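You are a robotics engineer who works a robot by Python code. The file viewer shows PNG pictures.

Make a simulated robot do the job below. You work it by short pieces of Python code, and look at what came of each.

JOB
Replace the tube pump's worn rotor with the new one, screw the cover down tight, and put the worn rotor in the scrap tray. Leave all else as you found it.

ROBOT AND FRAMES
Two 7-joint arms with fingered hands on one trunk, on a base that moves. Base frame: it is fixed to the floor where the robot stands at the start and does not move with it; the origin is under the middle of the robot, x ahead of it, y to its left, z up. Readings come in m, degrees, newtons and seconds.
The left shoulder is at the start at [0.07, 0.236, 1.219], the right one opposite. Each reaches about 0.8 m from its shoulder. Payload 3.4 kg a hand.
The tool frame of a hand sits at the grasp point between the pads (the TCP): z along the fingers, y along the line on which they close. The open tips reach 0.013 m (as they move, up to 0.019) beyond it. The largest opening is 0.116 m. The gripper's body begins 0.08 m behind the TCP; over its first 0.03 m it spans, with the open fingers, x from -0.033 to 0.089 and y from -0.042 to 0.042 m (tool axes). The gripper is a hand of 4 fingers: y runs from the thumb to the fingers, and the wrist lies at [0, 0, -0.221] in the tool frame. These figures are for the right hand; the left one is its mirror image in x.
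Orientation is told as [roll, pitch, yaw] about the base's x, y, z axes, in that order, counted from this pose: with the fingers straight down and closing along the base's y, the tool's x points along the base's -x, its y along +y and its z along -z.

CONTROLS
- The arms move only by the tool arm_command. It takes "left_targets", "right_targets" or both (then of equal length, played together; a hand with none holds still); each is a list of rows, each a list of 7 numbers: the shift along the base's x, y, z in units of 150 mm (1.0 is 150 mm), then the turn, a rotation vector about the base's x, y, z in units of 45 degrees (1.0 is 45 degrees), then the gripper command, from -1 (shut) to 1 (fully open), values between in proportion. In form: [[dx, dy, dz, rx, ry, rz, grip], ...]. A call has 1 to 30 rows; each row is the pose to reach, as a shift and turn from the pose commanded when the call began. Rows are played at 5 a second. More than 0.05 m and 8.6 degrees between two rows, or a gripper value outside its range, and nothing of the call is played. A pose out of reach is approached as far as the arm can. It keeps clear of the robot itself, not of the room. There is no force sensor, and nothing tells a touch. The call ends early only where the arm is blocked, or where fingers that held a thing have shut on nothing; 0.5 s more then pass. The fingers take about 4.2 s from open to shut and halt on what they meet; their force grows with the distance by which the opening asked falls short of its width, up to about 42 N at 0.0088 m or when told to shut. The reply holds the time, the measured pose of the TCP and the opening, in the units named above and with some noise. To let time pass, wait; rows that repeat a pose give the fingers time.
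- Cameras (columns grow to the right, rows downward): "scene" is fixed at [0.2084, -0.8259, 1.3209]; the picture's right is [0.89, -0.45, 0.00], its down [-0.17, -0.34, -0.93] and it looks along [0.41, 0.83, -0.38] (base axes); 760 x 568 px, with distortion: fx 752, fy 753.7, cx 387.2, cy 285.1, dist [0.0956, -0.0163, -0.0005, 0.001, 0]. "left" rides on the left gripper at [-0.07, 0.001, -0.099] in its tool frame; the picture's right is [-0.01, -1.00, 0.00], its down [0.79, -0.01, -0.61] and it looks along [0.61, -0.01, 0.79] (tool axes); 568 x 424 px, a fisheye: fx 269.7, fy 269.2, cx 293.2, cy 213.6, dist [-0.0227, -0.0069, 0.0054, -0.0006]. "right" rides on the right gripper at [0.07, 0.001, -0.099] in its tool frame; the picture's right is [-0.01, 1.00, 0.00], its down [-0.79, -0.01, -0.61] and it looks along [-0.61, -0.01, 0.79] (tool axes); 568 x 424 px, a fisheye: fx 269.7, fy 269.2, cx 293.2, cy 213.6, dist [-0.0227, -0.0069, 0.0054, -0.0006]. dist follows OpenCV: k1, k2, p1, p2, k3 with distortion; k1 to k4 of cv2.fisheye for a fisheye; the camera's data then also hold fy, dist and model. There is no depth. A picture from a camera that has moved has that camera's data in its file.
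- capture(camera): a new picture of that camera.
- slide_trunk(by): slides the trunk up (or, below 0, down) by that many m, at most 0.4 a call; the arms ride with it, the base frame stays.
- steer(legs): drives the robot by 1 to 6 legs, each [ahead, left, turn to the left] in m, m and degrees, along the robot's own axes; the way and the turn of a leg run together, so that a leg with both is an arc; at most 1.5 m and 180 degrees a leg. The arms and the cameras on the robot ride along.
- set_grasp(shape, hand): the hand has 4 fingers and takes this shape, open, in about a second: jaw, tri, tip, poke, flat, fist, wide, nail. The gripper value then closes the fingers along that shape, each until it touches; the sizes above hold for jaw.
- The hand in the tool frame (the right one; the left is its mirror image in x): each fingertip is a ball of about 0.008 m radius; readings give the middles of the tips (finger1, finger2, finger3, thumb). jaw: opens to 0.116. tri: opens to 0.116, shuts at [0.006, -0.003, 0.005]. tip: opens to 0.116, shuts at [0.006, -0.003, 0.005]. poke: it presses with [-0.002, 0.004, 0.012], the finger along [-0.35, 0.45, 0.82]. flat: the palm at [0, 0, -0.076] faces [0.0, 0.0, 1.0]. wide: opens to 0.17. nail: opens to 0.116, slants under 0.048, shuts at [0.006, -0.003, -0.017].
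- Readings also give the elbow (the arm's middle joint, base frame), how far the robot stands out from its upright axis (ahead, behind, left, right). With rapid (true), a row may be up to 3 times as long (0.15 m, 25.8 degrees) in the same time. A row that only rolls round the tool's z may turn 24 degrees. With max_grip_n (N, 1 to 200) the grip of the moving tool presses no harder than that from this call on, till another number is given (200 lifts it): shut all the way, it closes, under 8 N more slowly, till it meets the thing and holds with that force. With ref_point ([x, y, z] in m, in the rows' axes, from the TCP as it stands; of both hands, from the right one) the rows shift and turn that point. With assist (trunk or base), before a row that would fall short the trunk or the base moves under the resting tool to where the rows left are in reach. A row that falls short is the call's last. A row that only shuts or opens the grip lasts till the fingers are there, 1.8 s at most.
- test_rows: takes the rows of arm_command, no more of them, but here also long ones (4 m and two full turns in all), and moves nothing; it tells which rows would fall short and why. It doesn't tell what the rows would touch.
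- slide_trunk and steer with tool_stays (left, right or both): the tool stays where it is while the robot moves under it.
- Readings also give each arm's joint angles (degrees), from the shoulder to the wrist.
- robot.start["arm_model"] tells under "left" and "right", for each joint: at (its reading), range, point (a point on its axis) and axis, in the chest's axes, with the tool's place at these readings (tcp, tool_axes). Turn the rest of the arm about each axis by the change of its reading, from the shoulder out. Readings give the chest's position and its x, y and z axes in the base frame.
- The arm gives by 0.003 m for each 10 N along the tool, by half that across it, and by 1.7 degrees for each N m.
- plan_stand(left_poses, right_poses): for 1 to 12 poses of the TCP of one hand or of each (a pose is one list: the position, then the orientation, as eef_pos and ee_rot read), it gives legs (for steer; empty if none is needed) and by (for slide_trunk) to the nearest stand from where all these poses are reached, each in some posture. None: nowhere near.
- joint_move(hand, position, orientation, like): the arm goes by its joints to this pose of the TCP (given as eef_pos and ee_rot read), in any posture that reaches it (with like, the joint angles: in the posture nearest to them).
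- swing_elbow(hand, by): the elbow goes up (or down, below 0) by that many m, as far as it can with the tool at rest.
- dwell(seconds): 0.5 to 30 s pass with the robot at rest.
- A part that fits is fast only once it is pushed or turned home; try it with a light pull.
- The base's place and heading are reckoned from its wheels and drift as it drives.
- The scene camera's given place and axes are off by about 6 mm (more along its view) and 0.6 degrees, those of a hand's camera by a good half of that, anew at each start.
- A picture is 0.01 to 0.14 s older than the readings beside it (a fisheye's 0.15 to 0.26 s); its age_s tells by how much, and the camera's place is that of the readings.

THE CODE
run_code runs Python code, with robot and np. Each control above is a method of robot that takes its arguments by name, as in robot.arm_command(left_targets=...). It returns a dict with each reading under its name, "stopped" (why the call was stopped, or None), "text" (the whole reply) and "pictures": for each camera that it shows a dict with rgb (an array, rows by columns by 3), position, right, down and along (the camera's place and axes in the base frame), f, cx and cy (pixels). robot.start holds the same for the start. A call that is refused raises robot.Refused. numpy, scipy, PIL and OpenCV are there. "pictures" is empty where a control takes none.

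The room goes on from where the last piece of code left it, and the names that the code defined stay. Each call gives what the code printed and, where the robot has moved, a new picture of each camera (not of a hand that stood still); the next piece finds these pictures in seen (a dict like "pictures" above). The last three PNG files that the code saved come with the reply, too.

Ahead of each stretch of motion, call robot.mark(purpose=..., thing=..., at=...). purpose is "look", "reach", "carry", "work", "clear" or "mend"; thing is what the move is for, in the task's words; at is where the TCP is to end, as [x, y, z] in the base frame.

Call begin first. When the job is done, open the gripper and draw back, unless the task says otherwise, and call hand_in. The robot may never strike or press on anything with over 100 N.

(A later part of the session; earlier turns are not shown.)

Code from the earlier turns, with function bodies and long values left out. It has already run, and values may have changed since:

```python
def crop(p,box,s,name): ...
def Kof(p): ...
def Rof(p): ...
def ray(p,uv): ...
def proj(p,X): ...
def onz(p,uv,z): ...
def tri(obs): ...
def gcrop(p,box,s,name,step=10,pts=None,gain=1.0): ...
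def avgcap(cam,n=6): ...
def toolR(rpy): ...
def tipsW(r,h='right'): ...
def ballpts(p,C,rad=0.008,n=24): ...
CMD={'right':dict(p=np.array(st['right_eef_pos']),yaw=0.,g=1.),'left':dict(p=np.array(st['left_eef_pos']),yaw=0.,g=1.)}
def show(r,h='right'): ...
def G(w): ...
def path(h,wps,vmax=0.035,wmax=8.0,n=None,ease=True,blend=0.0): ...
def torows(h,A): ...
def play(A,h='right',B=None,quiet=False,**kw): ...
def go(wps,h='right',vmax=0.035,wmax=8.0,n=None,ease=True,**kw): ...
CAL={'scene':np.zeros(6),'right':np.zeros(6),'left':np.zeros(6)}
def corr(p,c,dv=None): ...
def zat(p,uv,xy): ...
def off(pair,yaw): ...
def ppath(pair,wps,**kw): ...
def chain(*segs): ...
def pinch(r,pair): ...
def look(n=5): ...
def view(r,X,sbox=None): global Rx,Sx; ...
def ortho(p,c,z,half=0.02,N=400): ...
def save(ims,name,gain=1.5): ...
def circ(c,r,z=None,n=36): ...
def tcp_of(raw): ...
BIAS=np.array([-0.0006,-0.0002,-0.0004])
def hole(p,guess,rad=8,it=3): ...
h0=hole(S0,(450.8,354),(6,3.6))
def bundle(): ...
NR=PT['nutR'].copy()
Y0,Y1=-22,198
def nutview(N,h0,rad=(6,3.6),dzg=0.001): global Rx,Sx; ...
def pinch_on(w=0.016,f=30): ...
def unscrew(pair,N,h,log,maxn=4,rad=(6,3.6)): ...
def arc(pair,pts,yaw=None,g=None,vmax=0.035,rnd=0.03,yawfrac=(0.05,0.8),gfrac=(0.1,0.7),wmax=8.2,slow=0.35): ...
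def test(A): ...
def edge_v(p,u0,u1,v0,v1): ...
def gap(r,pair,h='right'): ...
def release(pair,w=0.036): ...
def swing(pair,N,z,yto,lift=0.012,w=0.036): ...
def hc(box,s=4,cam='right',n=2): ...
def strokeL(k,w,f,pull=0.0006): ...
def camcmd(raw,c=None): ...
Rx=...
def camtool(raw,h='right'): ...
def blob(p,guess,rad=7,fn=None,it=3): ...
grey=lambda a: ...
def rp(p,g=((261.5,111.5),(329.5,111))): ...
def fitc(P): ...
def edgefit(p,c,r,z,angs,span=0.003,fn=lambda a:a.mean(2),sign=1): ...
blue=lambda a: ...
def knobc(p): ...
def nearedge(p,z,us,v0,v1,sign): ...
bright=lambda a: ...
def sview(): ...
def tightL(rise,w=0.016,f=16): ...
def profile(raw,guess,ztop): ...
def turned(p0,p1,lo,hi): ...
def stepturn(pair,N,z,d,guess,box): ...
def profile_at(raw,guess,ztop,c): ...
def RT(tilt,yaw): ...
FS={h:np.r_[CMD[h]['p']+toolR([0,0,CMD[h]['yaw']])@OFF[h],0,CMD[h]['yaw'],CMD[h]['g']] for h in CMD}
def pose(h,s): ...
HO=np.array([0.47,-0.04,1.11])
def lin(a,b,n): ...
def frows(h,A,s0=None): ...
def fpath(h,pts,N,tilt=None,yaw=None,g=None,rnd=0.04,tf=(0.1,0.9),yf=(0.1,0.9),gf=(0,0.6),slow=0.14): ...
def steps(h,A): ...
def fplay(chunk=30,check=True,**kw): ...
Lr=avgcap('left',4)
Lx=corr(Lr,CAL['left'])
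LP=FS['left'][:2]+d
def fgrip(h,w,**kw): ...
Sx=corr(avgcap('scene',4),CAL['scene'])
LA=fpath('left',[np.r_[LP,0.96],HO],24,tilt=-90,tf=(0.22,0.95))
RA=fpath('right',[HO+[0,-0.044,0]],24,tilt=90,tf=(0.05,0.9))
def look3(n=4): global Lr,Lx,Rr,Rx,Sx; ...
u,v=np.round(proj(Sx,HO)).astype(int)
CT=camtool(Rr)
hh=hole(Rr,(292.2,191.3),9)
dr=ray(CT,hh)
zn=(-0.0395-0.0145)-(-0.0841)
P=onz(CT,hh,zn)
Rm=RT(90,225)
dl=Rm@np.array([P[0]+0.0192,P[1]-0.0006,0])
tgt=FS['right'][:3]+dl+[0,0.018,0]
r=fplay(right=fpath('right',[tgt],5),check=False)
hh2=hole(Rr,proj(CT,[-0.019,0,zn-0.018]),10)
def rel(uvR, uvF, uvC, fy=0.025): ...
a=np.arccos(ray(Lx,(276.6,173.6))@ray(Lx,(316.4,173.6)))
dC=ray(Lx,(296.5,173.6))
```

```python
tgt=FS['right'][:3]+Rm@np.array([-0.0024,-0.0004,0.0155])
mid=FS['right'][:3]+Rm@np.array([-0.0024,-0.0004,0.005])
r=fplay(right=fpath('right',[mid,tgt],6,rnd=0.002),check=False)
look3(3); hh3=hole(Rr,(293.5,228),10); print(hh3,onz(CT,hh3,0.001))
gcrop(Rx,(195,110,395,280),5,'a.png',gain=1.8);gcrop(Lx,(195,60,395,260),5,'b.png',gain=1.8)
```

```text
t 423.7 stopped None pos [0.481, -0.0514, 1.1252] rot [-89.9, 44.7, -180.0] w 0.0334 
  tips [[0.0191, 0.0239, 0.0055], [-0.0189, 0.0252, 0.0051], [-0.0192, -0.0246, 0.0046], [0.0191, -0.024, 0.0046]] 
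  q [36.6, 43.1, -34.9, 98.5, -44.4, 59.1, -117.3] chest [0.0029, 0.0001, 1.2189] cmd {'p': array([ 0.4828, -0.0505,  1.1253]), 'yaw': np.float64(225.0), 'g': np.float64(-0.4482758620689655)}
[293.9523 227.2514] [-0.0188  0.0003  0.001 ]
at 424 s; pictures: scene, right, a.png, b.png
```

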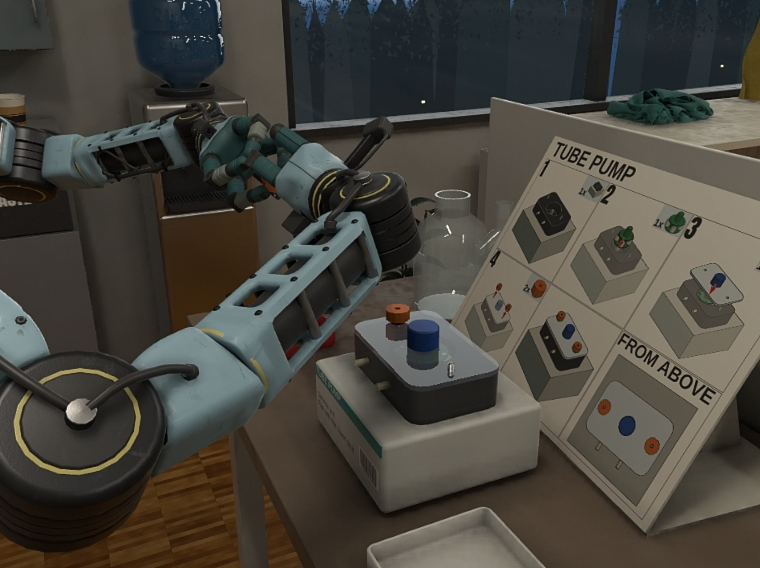

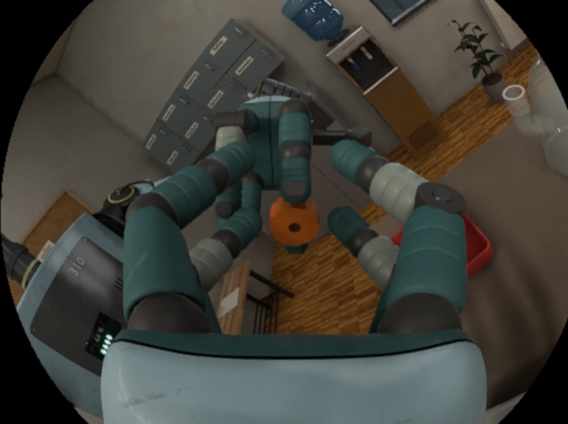

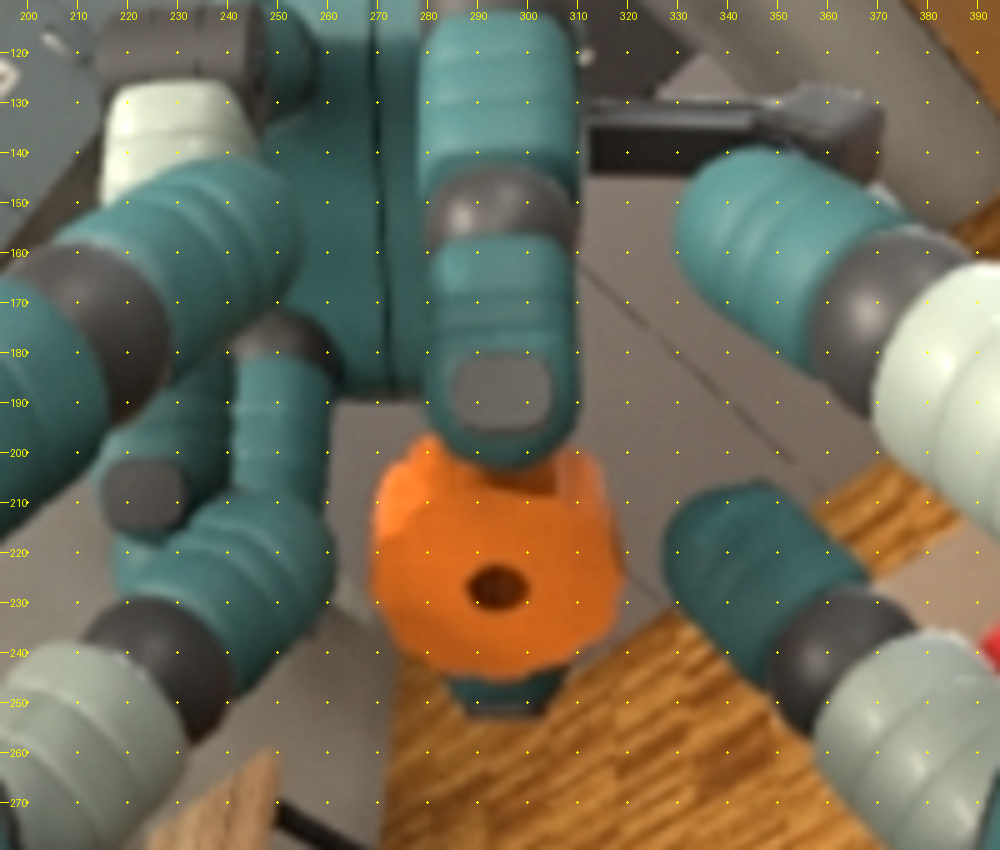

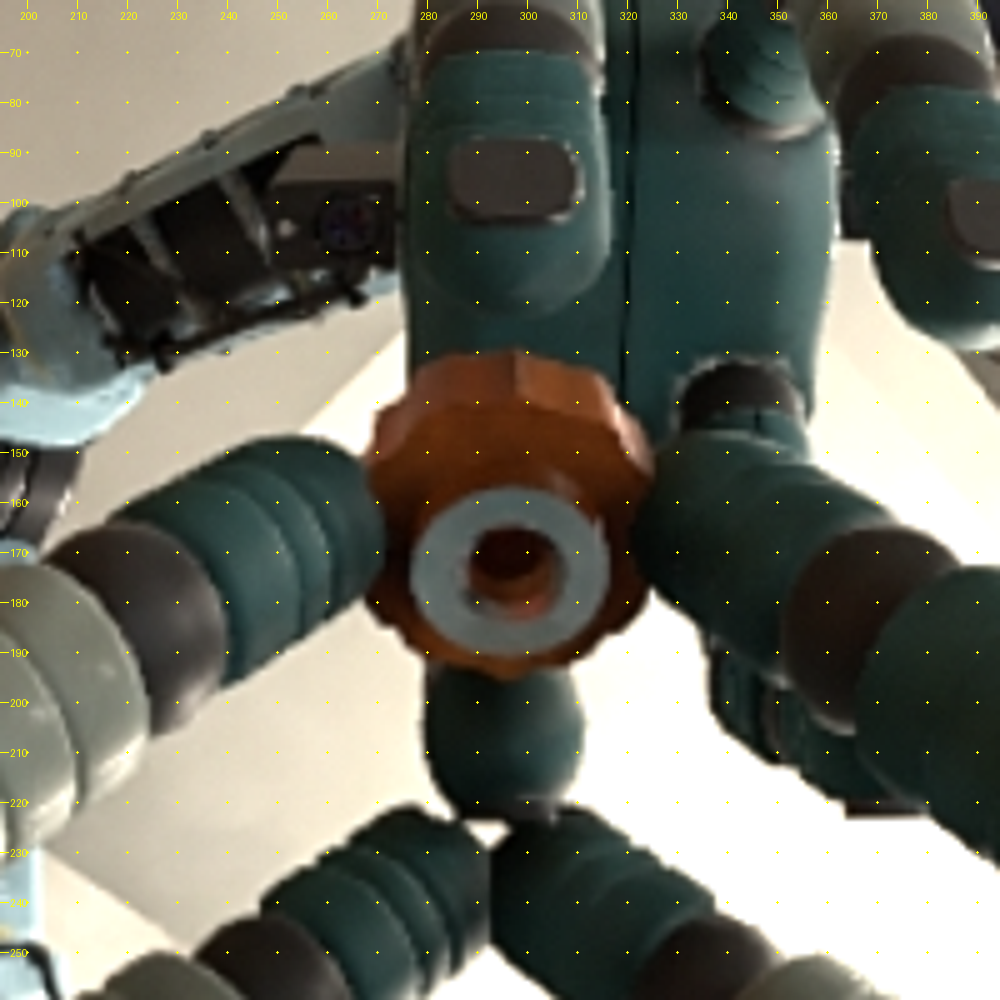

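```python
s=FS['right'].copy(); s[1]+=0.0015; s2=s.copy(); s2[5]=G(0.017)
r=fplay(right=np.array([s,s2]),check=False,max_grip_n=12); show(r,'left')
look3(3); print(hole(Rr,(293.5,229),10))
gcrop(Rx,(195,110,395,280),4,'a.png',gain=1.8);gcrop(Lx,(195,60,395,260),4,'b.png',gain=1.8)
```

```text
t 425.5 stopped None pos [0.4815, -0.0495, 1.1259] rot [-89.9, 44.7, -180.1] w 0.0203 
  tips [[0.0187, 0.0108, 0.0025], [-0.0195, 0.0178, 0.0039], [-0.0189, -0.0182, 0.0033], [0.0195, -0.017, 0.0032]] 
  q [36.7, 42.9, -35.1, 98.7, -44.6, 58.7, -117.1] chest [0.0029, 0.0001, 1.2189] cmd {'p': array([ 0.4828, -0.049 ,  1.1253]), 'yaw': np.float64(225.0), 'g': np.float64(-0.7068965517241379)}
t 425.5 stopped None pos [0.4541, -0.0388, 1.1242] rot [-90.1, 45.1, 0.2] w 0.0209 
  tips [[-0.0191, 0.0155, 0.0029], [0.019, 0.0064, 0.0], [0.0195, -0.0077, -0.0004], [-0.0193, -0.019, 0.0043]] 
  q [41.6, 38.4, -47.4, 105.4, -49.9, 43.7, -23.2] chest [0.0029, 0.0001, 1.2189] cmd {'p': array([ 0.4566, -0.04  ,  1.1234]), 'yaw': np.float64(45.0), 'g': np.float64(-0.7068965517241379)}
[293.241  232.6057]
at 425 s; pictures: scene, right, a.png, b.png
```

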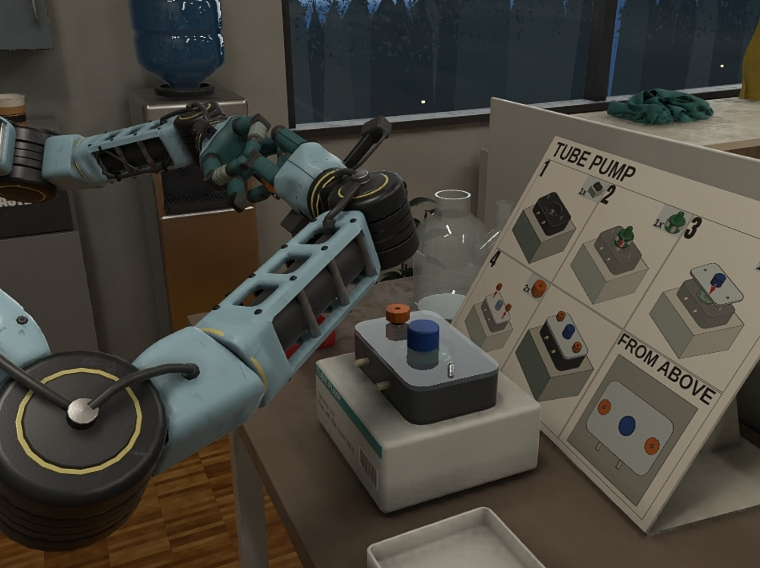

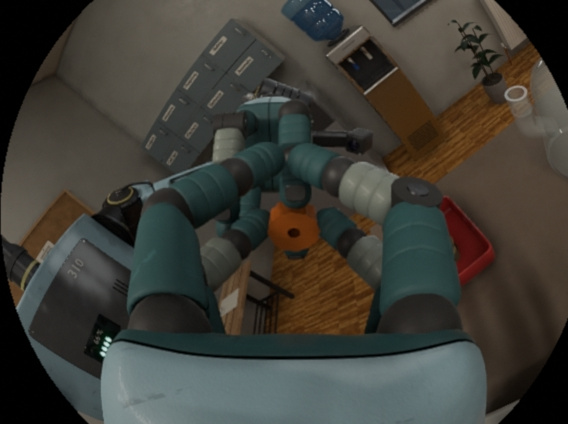

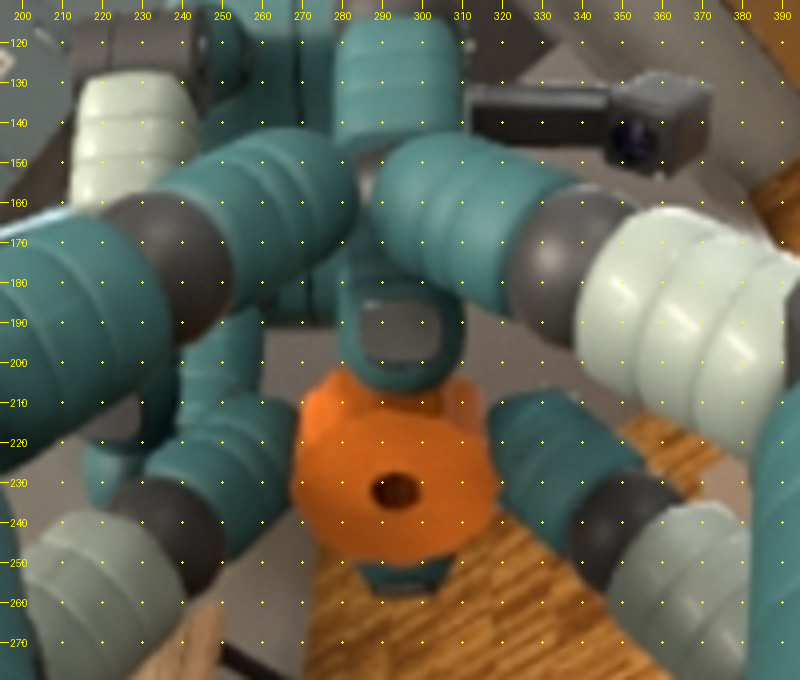

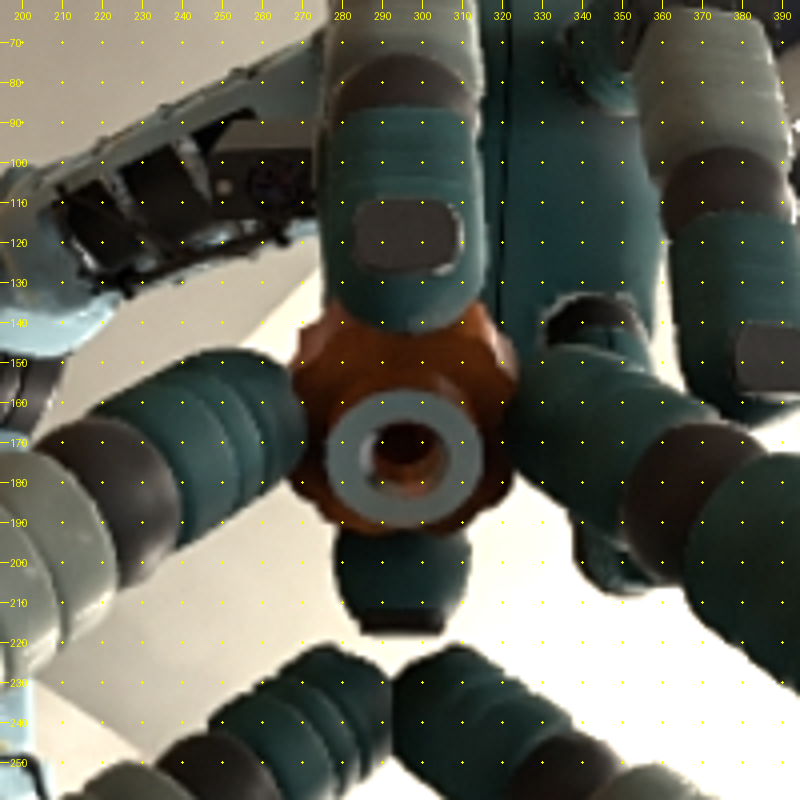

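```python
r=fgrip('left',0.032); show(r); print(gap(r,'A','left'),gap(r,'B'))
look3(3); print(hole(Rr,(293.5,231),10))
gcrop(Rx,(195,110,395,280),4,'a.png',gain=1.8);gcrop(Lx,(195,60,395,260),4,'b.png',gain=1.8)
```

```text
t 426.9 stopped None pos [0.4541, -0.0386, 1.1241] rot [-90.1, 45.0, 0.1] w 0.0312 
  tips [[-0.0187, 0.0228, 0.004], [0.02, 0.0239, 0.0043], [0.0184, -0.0241, 0.0035], [-0.0196, -0.0243, 0.0052]] 
  q [41.6, 38.4, -47.4, 105.4, -49.9, 43.7, -23.1] chest [0.0029, 0.0001, 1.2189] cmd {'p': array([ 0.4566, -0.04  ,  1.1234]), 'yaw': np.float64(45.0), 'g': np.float64(-0.4482758620689655)}
t 426.9 stopped None pos [0.4815, -0.0496, 1.126] rot [-89.8, 44.9, -179.9] w 0.0159 
  tips [[0.019, 0.0164, 0.0046], [-0.0188, 0.0181, 0.0053], [-0.0185, -0.0181, 0.0062], [0.019, -0.0158, 0.005]] 
  q [36.7, 42.9, -35.1, 98.7, -44.6, 58.8, -117.1] chest [0.0029, 0.0001, 1.2189] cmd {'p': array([ 0.4828, -0.049 ,  1.1253]), 'yaw': np.float64(225.0), 'g': np.float64(-0.7068965517241379)}
(np.float64(0.0311), np.float64(0.0046)) (np.float64(0.0202), np.float64(0.0058))
[293.6649 230.6023]
at 427 s; pictures: scene, right, left, a.png, b.png
```

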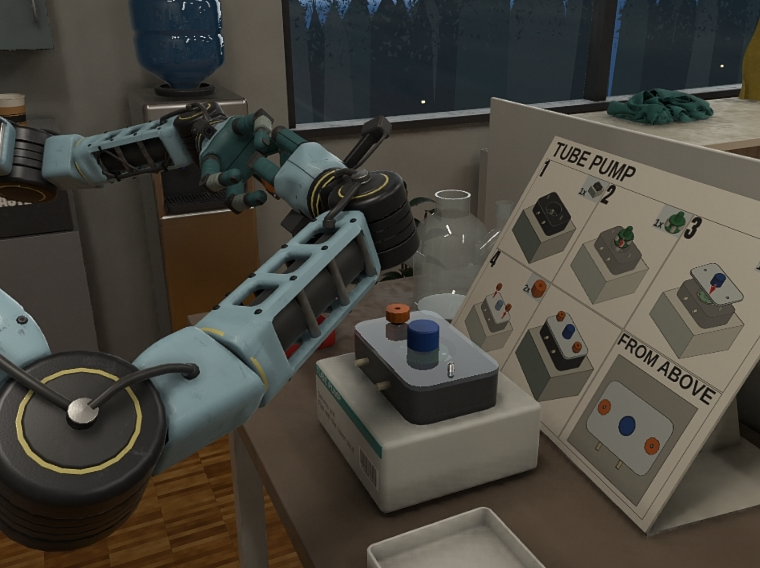

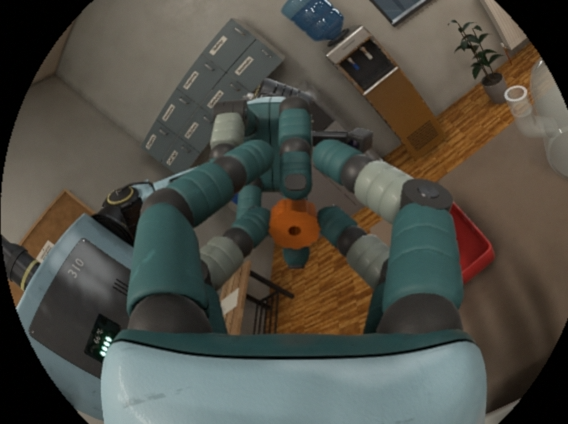

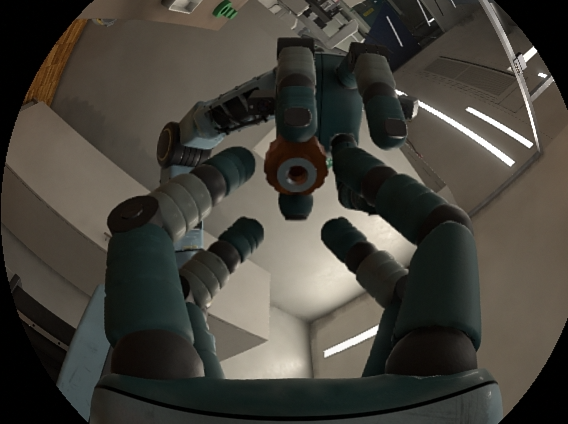

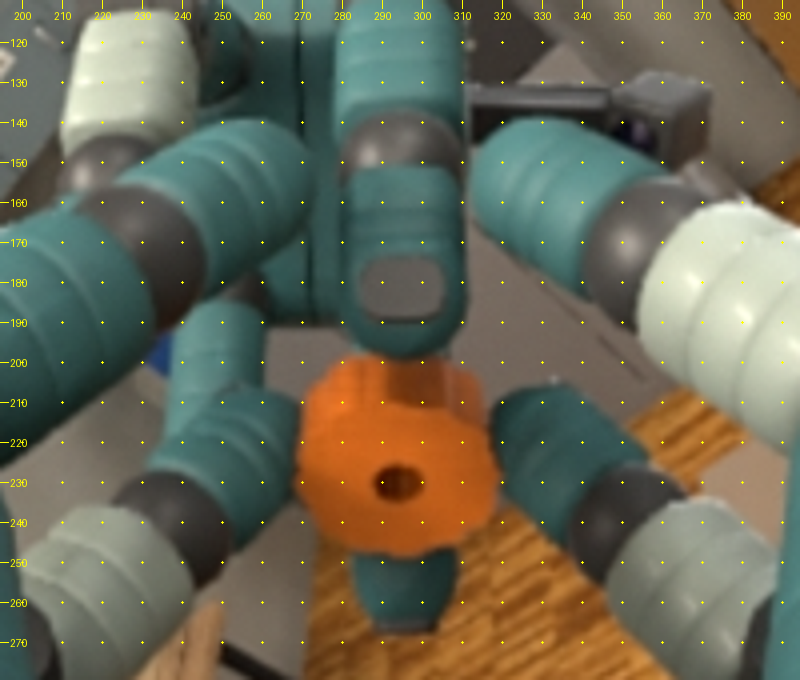

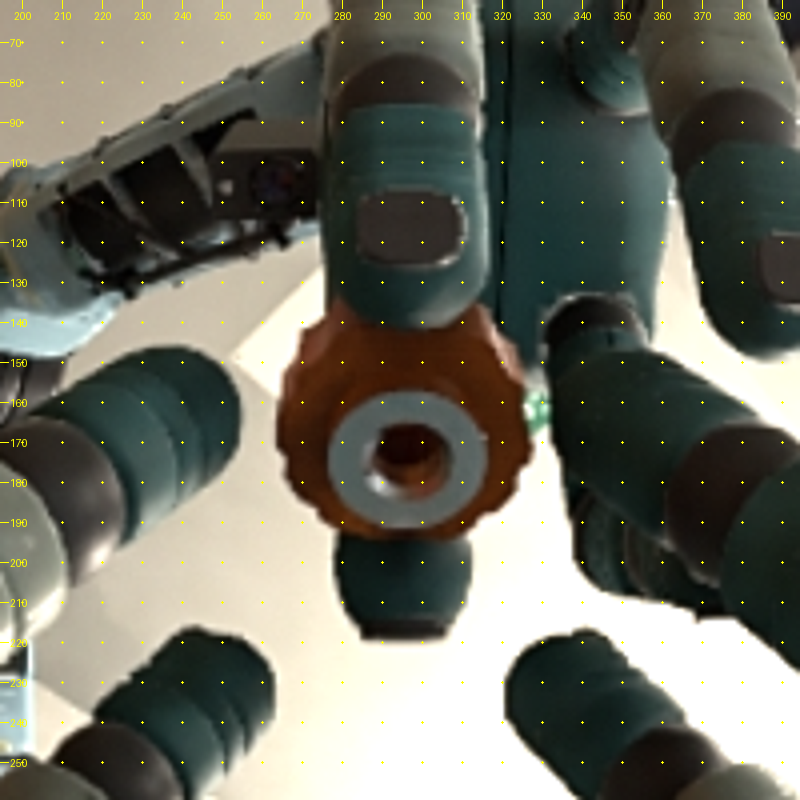

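```python
robot.mark(purpose='carry',thing='thumb nut, onto the near stud',at=list(NR+[0,0,0.004]-off('B',Y1)))
pr=FS['right'][:3];plf=FS['left'][:3]; T=np.r_[NR[:2],1.012]-BIAS
RA=fpath('right',[pr+[0,-0.06,0],np.r_[T[:2],1.07],T],26,tilt=0,yaw=Y1,tf=(0.2,0.82),yf=(0.2,0.82),rnd=0.04)
LA=fpath('left',[plf+[0,0.06,0],[0.45,0.18,1.12]],26,tilt=0,g=1,tf=(0.25,0.95),gf=(0.25,0.9))
r=fplay(right=RA,left=LA)
R33=avgcap('right',4); Rc=camcmd(R33); Sx=corr(avgcap('scene',5),CAL['scene']); hR=hole(R33,(293.6,230),10); print(hR)
gcrop(Sx,(415,315,490,385),13,'a.png',gain=1.8)
gcrop(R33,(70,90,370,270),4,'b.png',gain=1.6,step=20)
```

```text
every row is in reach {'left': (np.float64(0.011188831011453043), np.float64(4.945054945054957)), 'right': (np.float64(0.017399133280428407), np.float64(5.828764794187389))}
t 432.7 stopped None pos [0.4362, 0.167, 1.1202] rot [0.0, -0.1, 45.2] w 0.116 
  tips [[-0.0194, 0.0668, 0.0049], [0.0195, 0.0656, 0.0055], [0.0186, -0.0667, 0.0046], [-0.0194, -0.0657, 0.0046]] 
  q [96.3, 46.1, -75.1, 107.6, -79.8, 107.0, 18.8] chest [0.0034, 0.0002, 1.2188] cmd {'p': array([0.4366, 0.1666, 1.12  ]), 'yaw': np.float64(45.0), 'g': np.float64(1.0)}
t 432.7 stopped None pos [0.5618, -0.294, 1.0124] rot [-0.1, -0.2, -162.1] w 0.0166 
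  tips [[0.019, 0.0164, 0.0046], [-0.0188, 0.0181, 0.0053], [-0.0186, -0.0166, 0.0051], [0.0195, -0.0175, 0.0054]] 
  q [78.1, 44.6, -68.2, 75.4, -101.8, 100.7, -79.8] chest [0.0034, 0.0002, 1.2188] cmd {'p': array([ 0.5626, -0.2939,  1.0124]), 'yaw': np.float64(198.0), 'g': np.float64(-0.7068965517241379)}
[295.3156 231.2798]
at 433 s; pictures: scene, right, left, a.png, b.png
```

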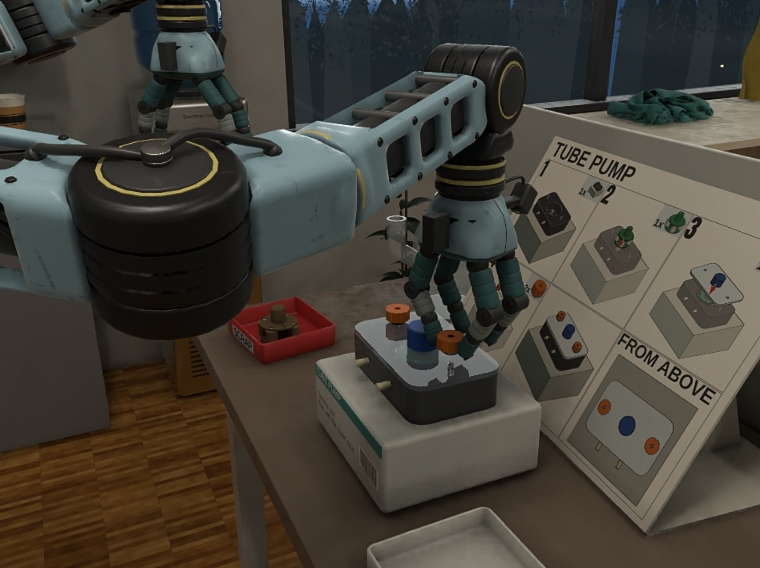

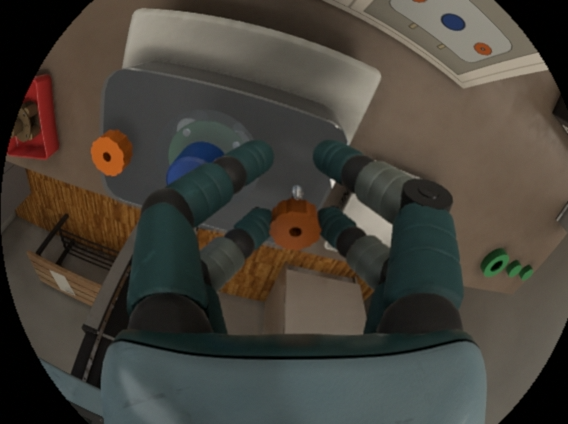

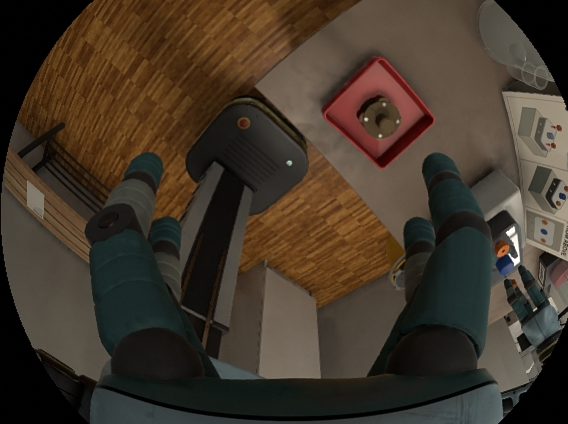

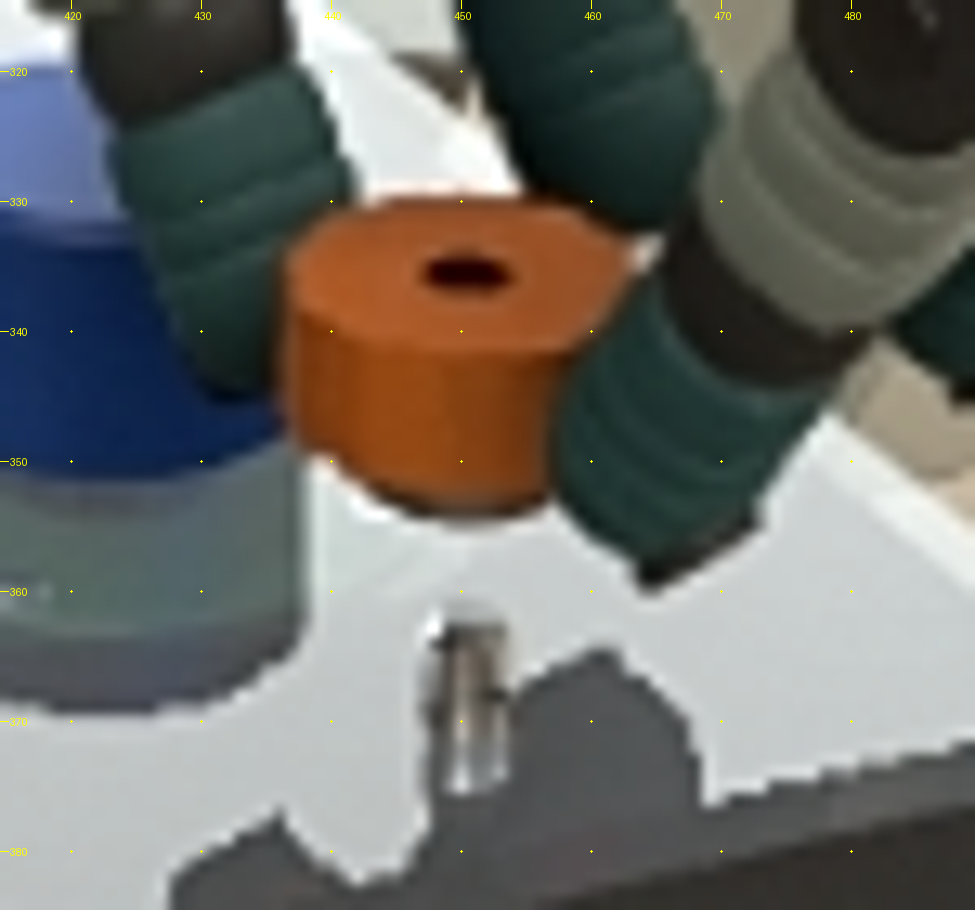

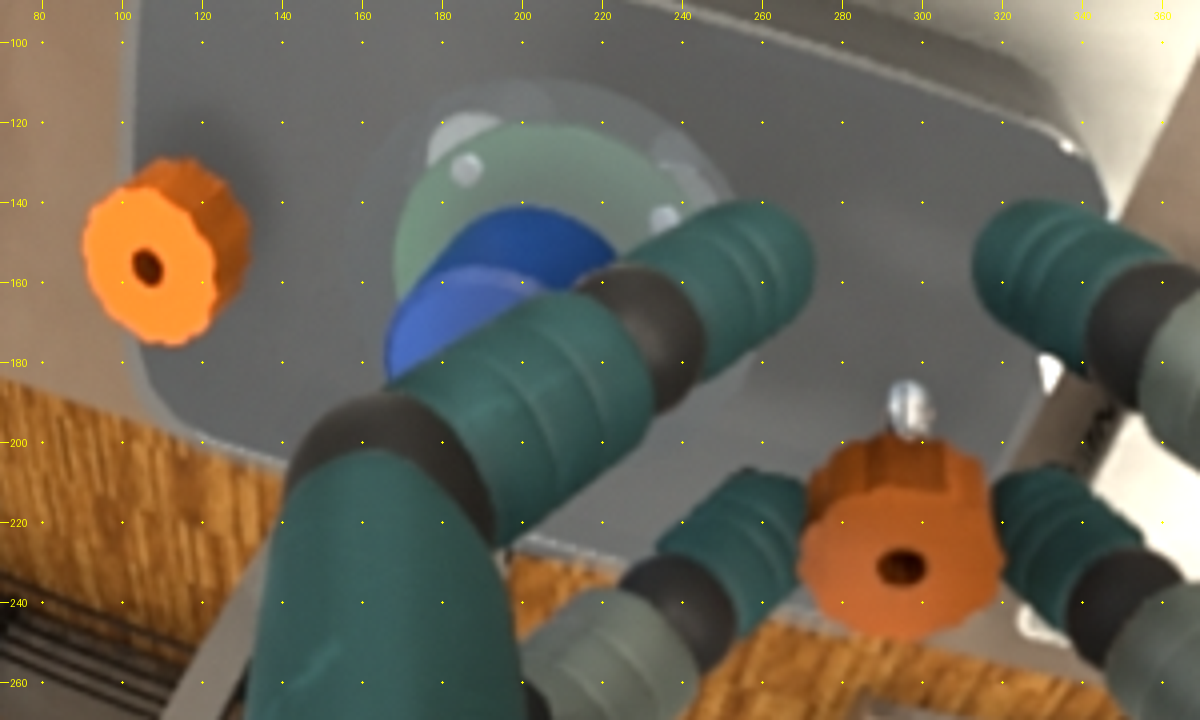

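```python
NR2=NR+[0.0008,-0.0007,0]
r=play(ppath('B',[([NR2[0],NR2[1],1.0055],None,None)],n=3,ease=False))
R34=avgcap('right',3); Sx=corr(avgcap('scene',4),CAL['scene'])
hs=hole(Sx,(451,342),(6,3.6)); zz=zat(Sx,hs,NR[:2]); du=hs[0]-(h0[0]+(proj(Sx,np.r_[NR[:2],zz])-proj(Sx,NR))[0]); print(hs,zz,du,hole(R34,hR,10))
gcrop(R34,(255,175,335,260),8,'c.png',gain=1.6)
assert abs(du)<0.8
r=play(ppath('B',[([NR2[0],NR2[1],0.9968],None,None)],vmax=0.0018,ease=False))
nutview(NR,h0,dzg=0.004); print(hole(Rx,hR,10))
```

```text
t 433.7 stopped None pos [0.5625, -0.2941, 1.0067] rot [-0.1, -0.2, -162.1] w 0.0161 
  tips [[0.019, 0.0164, 0.0046], [-0.019, 0.0171, 0.0051], [-0.0186, -0.0166, 0.0051], [0.0195, -0.0175, 0.0054]] 
  q [77.6, 44.6, -68.3, 75.2, -102.0, 100.0, -80.0] chest [0.004, -0.0001, 1.2187] cmd {'p': array([ 0.5634, -0.2946,  1.0059]), 'yaw': np.float64(198.0), 'g': np.float64(-0.7068965517241379)}
[450.9679 341.1155] 1.0091593709715019 -0.4035485048366354 [294.2646 231.0144]
t 435.1 stopped None pos [0.563, -0.2959, 0.9981] rot [-0.1, -0.2, -162.1] w 0.0164 
  tips [[0.019, 0.0164, 0.0046], [-0.019, 0.0171, 0.0051], [-0.0186, -0.0166, 0.0051], [0.0195, -0.0175, 0.0054]] 
  q [76.7, 44.6, -68.6, 75.0, -102.3, 98.9, -80.3] chest [0.0036, -0.0003, 1.2186] cmd {'p': array([ 0.5634, -0.2946,  0.9972]), 'yaw': np.float64(198.0), 'g': np.float64(-0.7068965517241379)}
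rise mm 4.053443134866885 [ 0.0776 -3.9054]
[293.1645 231.6752]
at 435 s; pictures: scene, right, c.png, a.png, b.png
```

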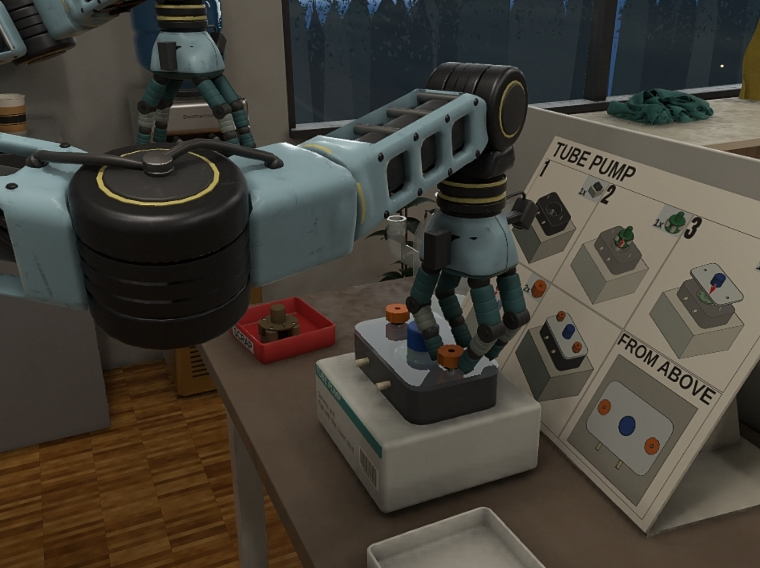

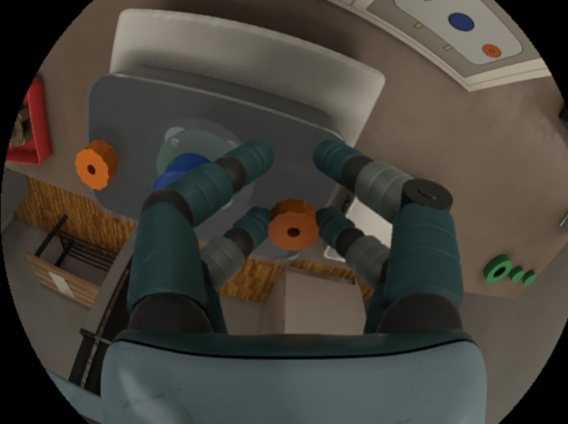

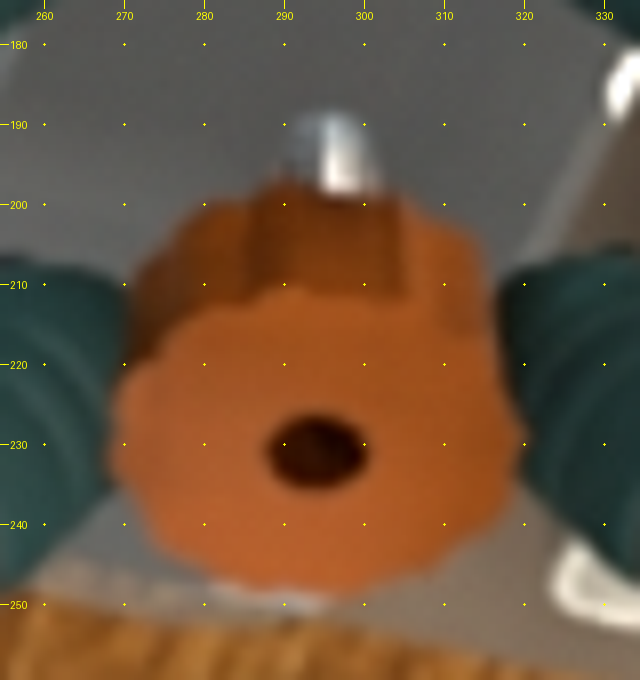

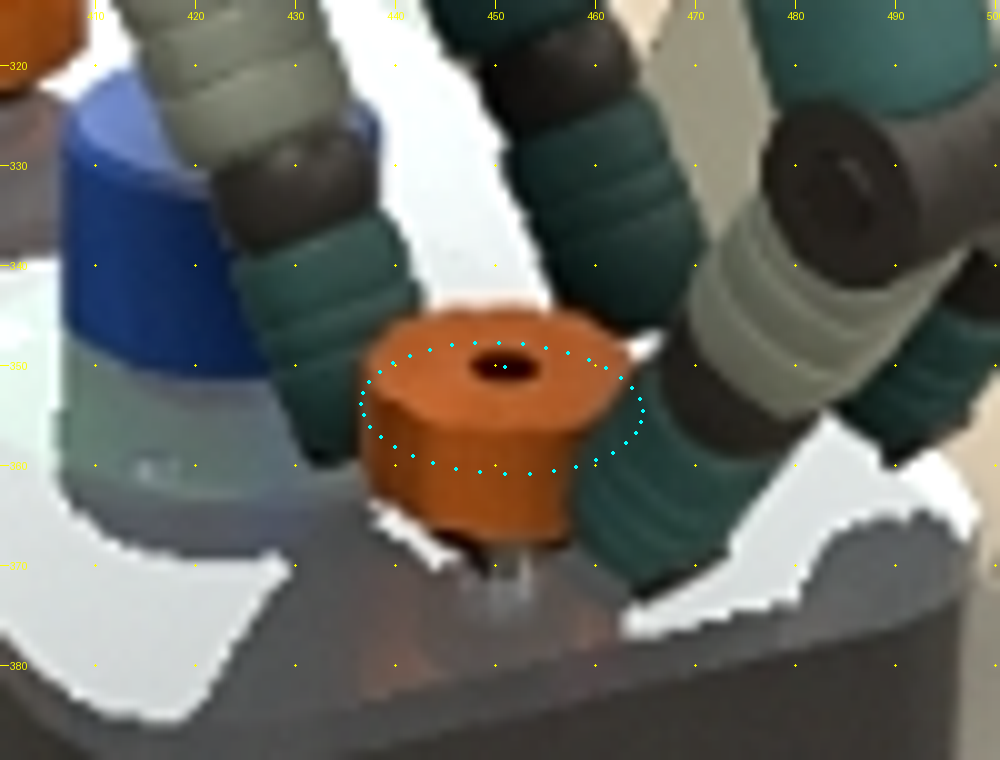

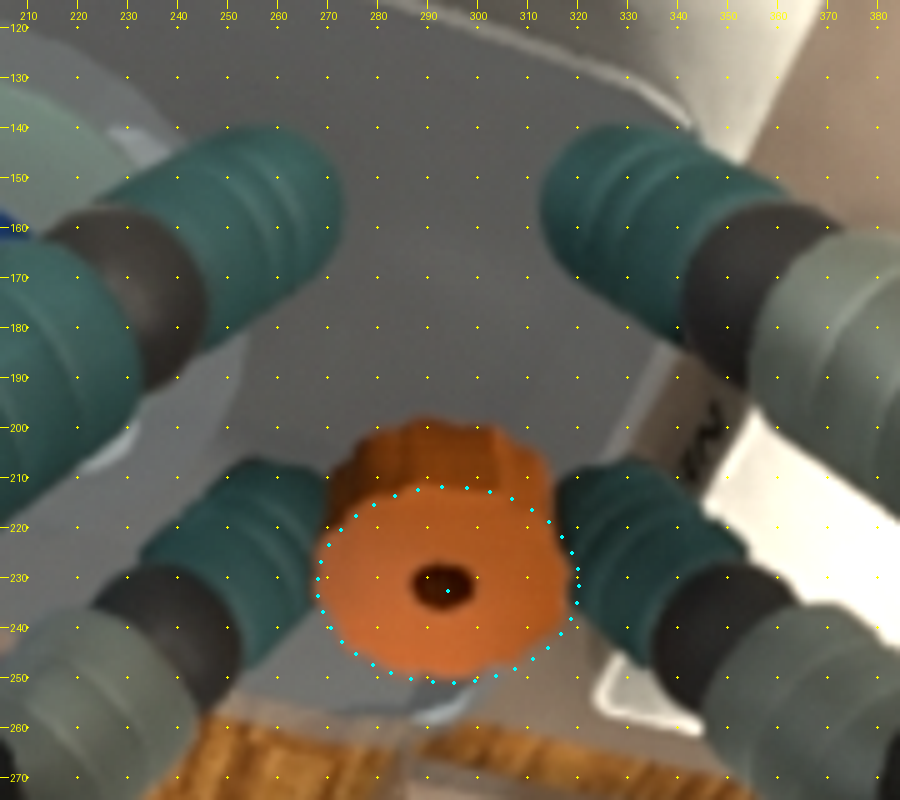

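```python
robot.mark(purpose='work',thing='screw the near thumb nut down tight',at=list(NR-off('B',Y0)))
NR3=NR+[0.0004,-0.0003,0]; BB=(249,180,339,270); SB2=(421,328,481,388)
a=hc(BB); s=hc(SB2,6,'scene')
r=play(ppath('B',[([NR3[0],NR3[1],0.9958],Y0,None)],wmax=8.3)); ims=[np.hstack([s,a,hc(BB)])]
def riseR(g):
    p=corr(avgcap('scene',3),CAL['scene']); h=hole(p,h0+[0,-g*970],(6,3.6)); return zat(p,h,NR[:2])-zat(p,h0,NR[:2])
def tightR(rise,w=0.016,f=16):
    z=NR[2]+rise
    swing('B',NR3,z,Y1); r=pinch_on(w,f); print('closed',gap(r,'B'),gap(r,'A'),r['right_gripper_width'],'rise',riseR(rise)*1000); a=hc(BB); s=hc(SB2,6,'scene')
    r=play(ppath('B',[([NR3[0],NR3[1],z-0.0008],Y0,None)],wmax=8.3),quiet=True); print(' turned',gap(r,'B'),gap(r,'A'),r['right_gripper_width'],r['right_ee_rot'])
    return np.hstack([s,a,hc(BB)])
try: ims.append(tightR(0.003))
finally: save([np.vstack(ims)],'a.png',1.7)
```

```text
t 441.4 stopped None pos [0.5263, -0.2932, 0.9963] rot [-0.2, -0.1, -22.1] w 0.0161 
  tips [[0.019, 0.0164, 0.0046], [-0.019, 0.0171, 0.0051], [-0.0186, -0.0166, 0.0051], [0.0195, -0.0175, 0.0054]] 
  q [66.9, 49.3, -57.3, 87.9, -106.2, 103.6, 144.4] chest [0.0041, -0.0003, 1.219] cmd {'p': array([ 0.5269, -0.2935,  0.9962]), 'yaw': np.float64(-22.0), 'g': np.float64(-0.7068965517241379)}
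 opened (np.float64(0.0215), np.float64(0.0022))
Traceback (most recent call last):
  File "code79", line 13, in <module>
    try: ims.append(tightR(0.003))
                    ~~~~~~^^^^^^^
  File "code79", line 10, in tightR
    swing('B',NR3,z,Y1); r=pinch_on(w,f); print('closed',gap(r,'B'),gap(r,'A'),r['right_gripper_width'],'rise',riseR(rise)*1000); a=hc(BB); s=hc(SB2,6,'scene')
    ~~~~~^^^^^^^^^^^^^^
  File "code30", line 11, in swing
    release(pair,w)
    ~~~~~~~^^^^^^^^
  File "code30", line 7, in release
    if gap(r,pair)[0]<w-0.006: raise RuntimeError('pair did not open')
                               ^^^^^^^^^^^^^^^^^^^^^^^^^^^^^^^^^^^^^^^
RuntimeError: pair did not open
at 443 s; pictures: scene, right, a.png
```

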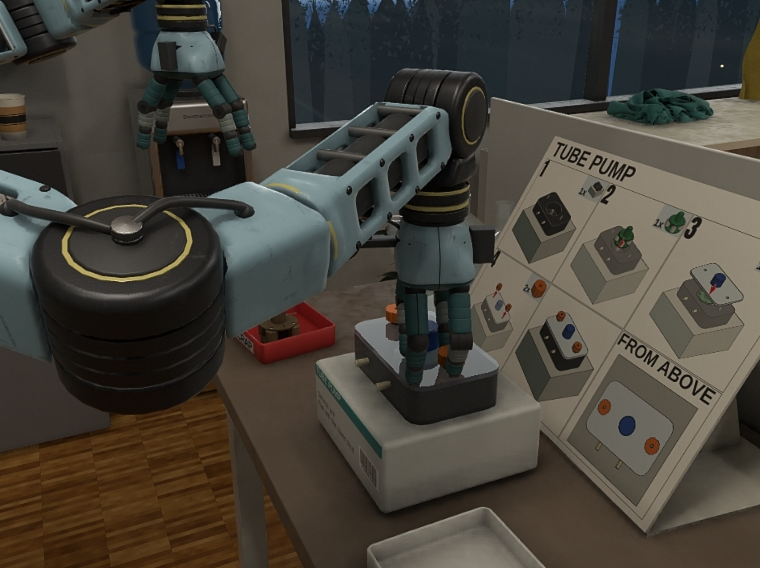

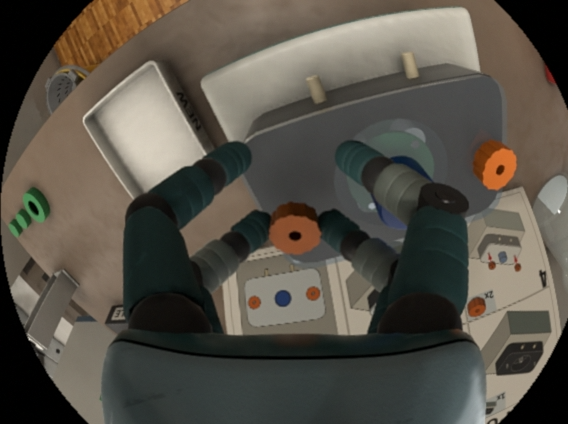

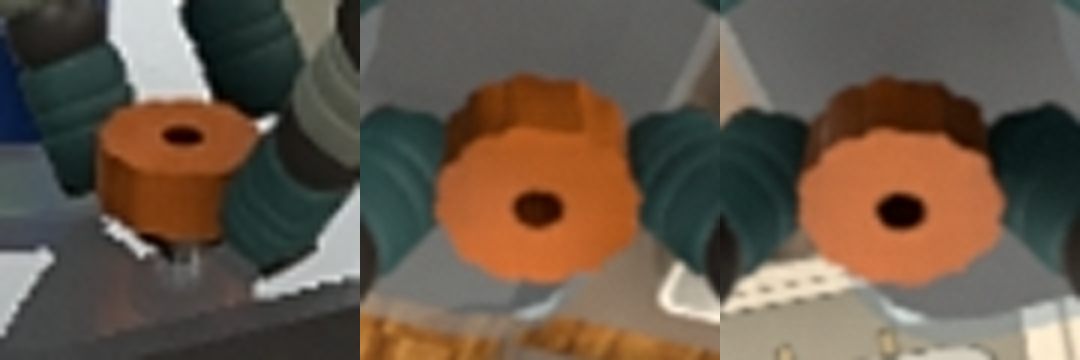

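```python
r=play(ppath('B',[([NR3[0],NR3[1],1.004],None,None)],vmax=0.002,ease=False)); print(gap(r,'B'))
Sx,Rx=look(3); gcrop(Sx,(400,320,500,390),9,'a.png',pts=list(proj(Sx,circ(NR,.013))),gain=2.0); gcrop(Rx,(205,115,385,275),4,'b.png',gain=1.6)
```

```text
t 444.1 stopped None pos [0.525, -0.2933, 1.0046] rot [-0.2, -0.1, -22.0] w 0.0353 
  tips [[0.0199, 0.0258, 0.005], [-0.0187, 0.0261, 0.0047], [-0.0187, -0.026, 0.0045], [0.0189, -0.0264, 0.0045]] 
  q [67.6, 49.2, -57.0, 87.8, -105.7, 104.6, 144.4] chest [0.0045, -0.0009, 1.2184] cmd {'p': array([ 0.5269, -0.2935,  1.0044]), 'yaw': np.float64(-22.0), 'g': np.float64(-0.3793103448275863)}
(np.float64(0.0361), np.float64(0.0046))
at 444 s; pictures: scene, right, a.png, b.png
```

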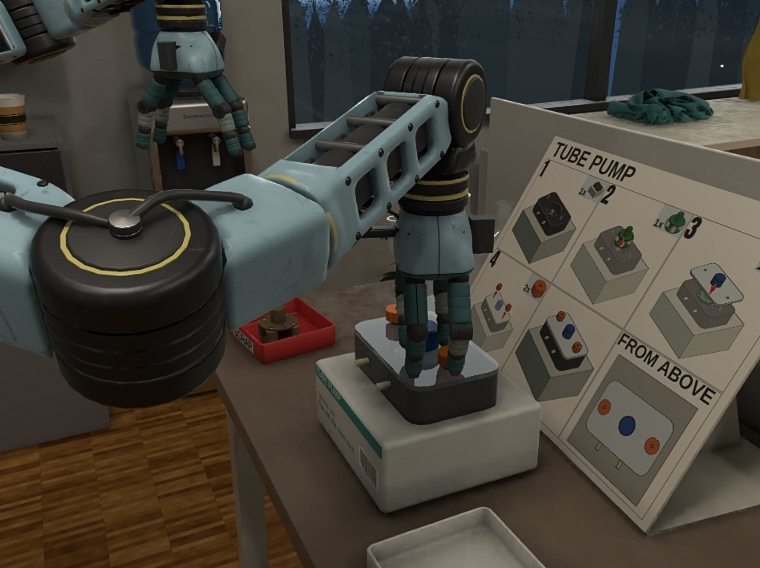

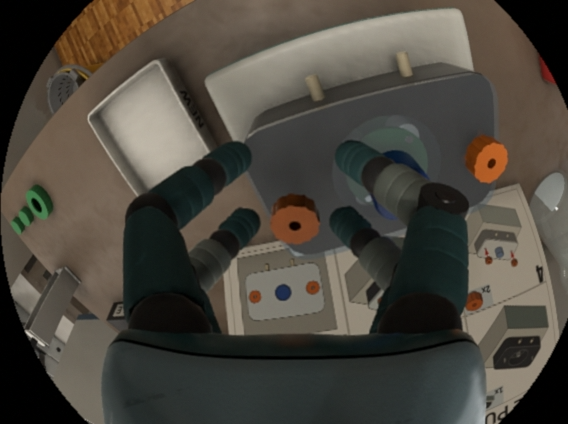

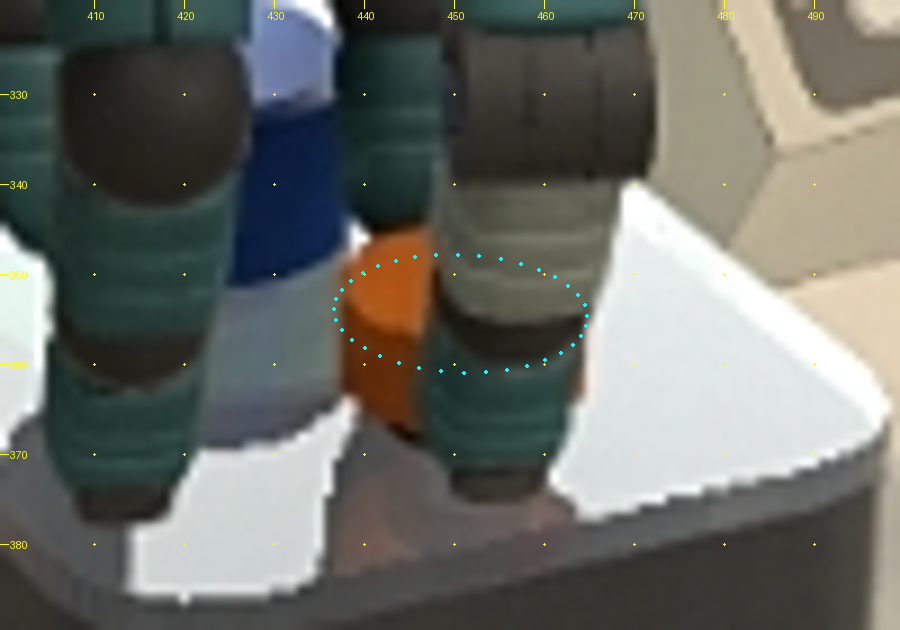

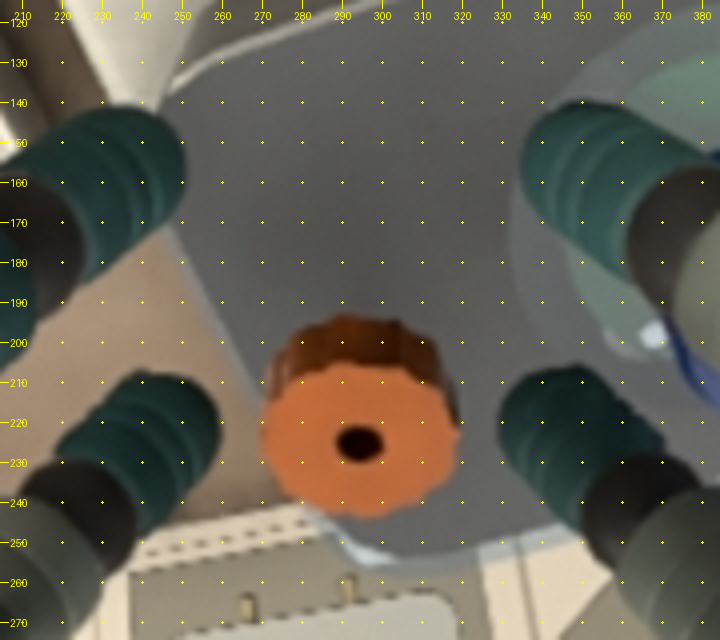

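```python
def swing(pair,N,z,yto,lift=0.012,w=0.036):
    y=CMD['right']['yaw']; s=np.sign(yto-y); segs=[]
    try: release(pair,w)
    except RuntimeError: segs=[(pair,[([N[0],N[1],z+0.006],None,None)],dict(n=3,ease=False))]
    A=chain(*segs,(pair,[([N[0],N[1],z+lift],y+s*14,None)],dict(n=2,ease=False)),
            (pair,[(None,yto-s*16,None)],dict(wmax=16,ease=False)),
            (pair,[([N[0],N[1],z+lift*.8],yto,None)],dict(n=2,ease=False)),
            (pair,[([N[0],N[1],z],yto,None)],dict(n=2,ease=False)))
    return play(A,rapid=True,quiet=True)
ims=[tightR(x) for x in (0.0033,0.0027,0.0021,0.0015,0.001)]
save([np.vstack(ims[-4:])],'a.png',1.7)
```

```text
closed (np.float64(0.0197), np.float64(0.0054)) (np.float64(0.0159), np.float64(0.005)) 0.0153 rise 3.3823281687209716
 turned (np.float64(0.0186), np.float64(0.0053)) (np.float64(0.0155), np.float64(0.0052)) 0.0153 [0.3, 0.2, -21.9]
 opened (np.float64(0.022), np.float64(0.002))
closed (np.float64(0.0209), np.float64(0.0038)) (np.float64(0.012), np.float64(0.002)) 0.0223 rise 2.892653172924531
 turned (np.float64(0.0207), np.float64(0.0053)) (np.float64(0.0148), np.float64(0.0051)) 0.0152 [0.0, -0.1, -22.1]
 opened (np.float64(0.0371), np.float64(0.0042))
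closed (np.float64(0.0214), np.float64(0.0051)) (np.float64(0.0071), np.float64(0.0032)) 0.0174 rise 2.2043871161359085
 turned (np.float64(0.0195), np.float64(0.0048)) (np.float64(0.0146), np.float64(0.0042)) 0.0157 [-0.2, 0.0, -22.0]
 opened (np.float64(0.0221), np.float64(0.0019))
closed (np.float64(0.0205), np.float64(0.0051)) (np.float64(0.0006), np.float64(0.0008)) 0.0171 rise 1.4623654796362962
 turned (np.float64(0.0182), np.float64(0.0048)) (np.float64(0.0166), np.float64(0.005)) 0.0154 [-0.1, -0.1, -22.3]
 opened (np.float64(0.0222), np.float64(0.0026))
closed (np.float64(0.0186), np.float64(0.0043)) (np.float64(-0.0039), np.float64(-0.0004)) 0.0184 rise 0.980696416095328
 turned (np.float64(0.019), np.float64(0.005)) (np.float64(0.0162), np.float64(0.005)) 0.0168 [0.0, -0.2, -21.9]
at 510 s; pictures: scene, right, a.png
```

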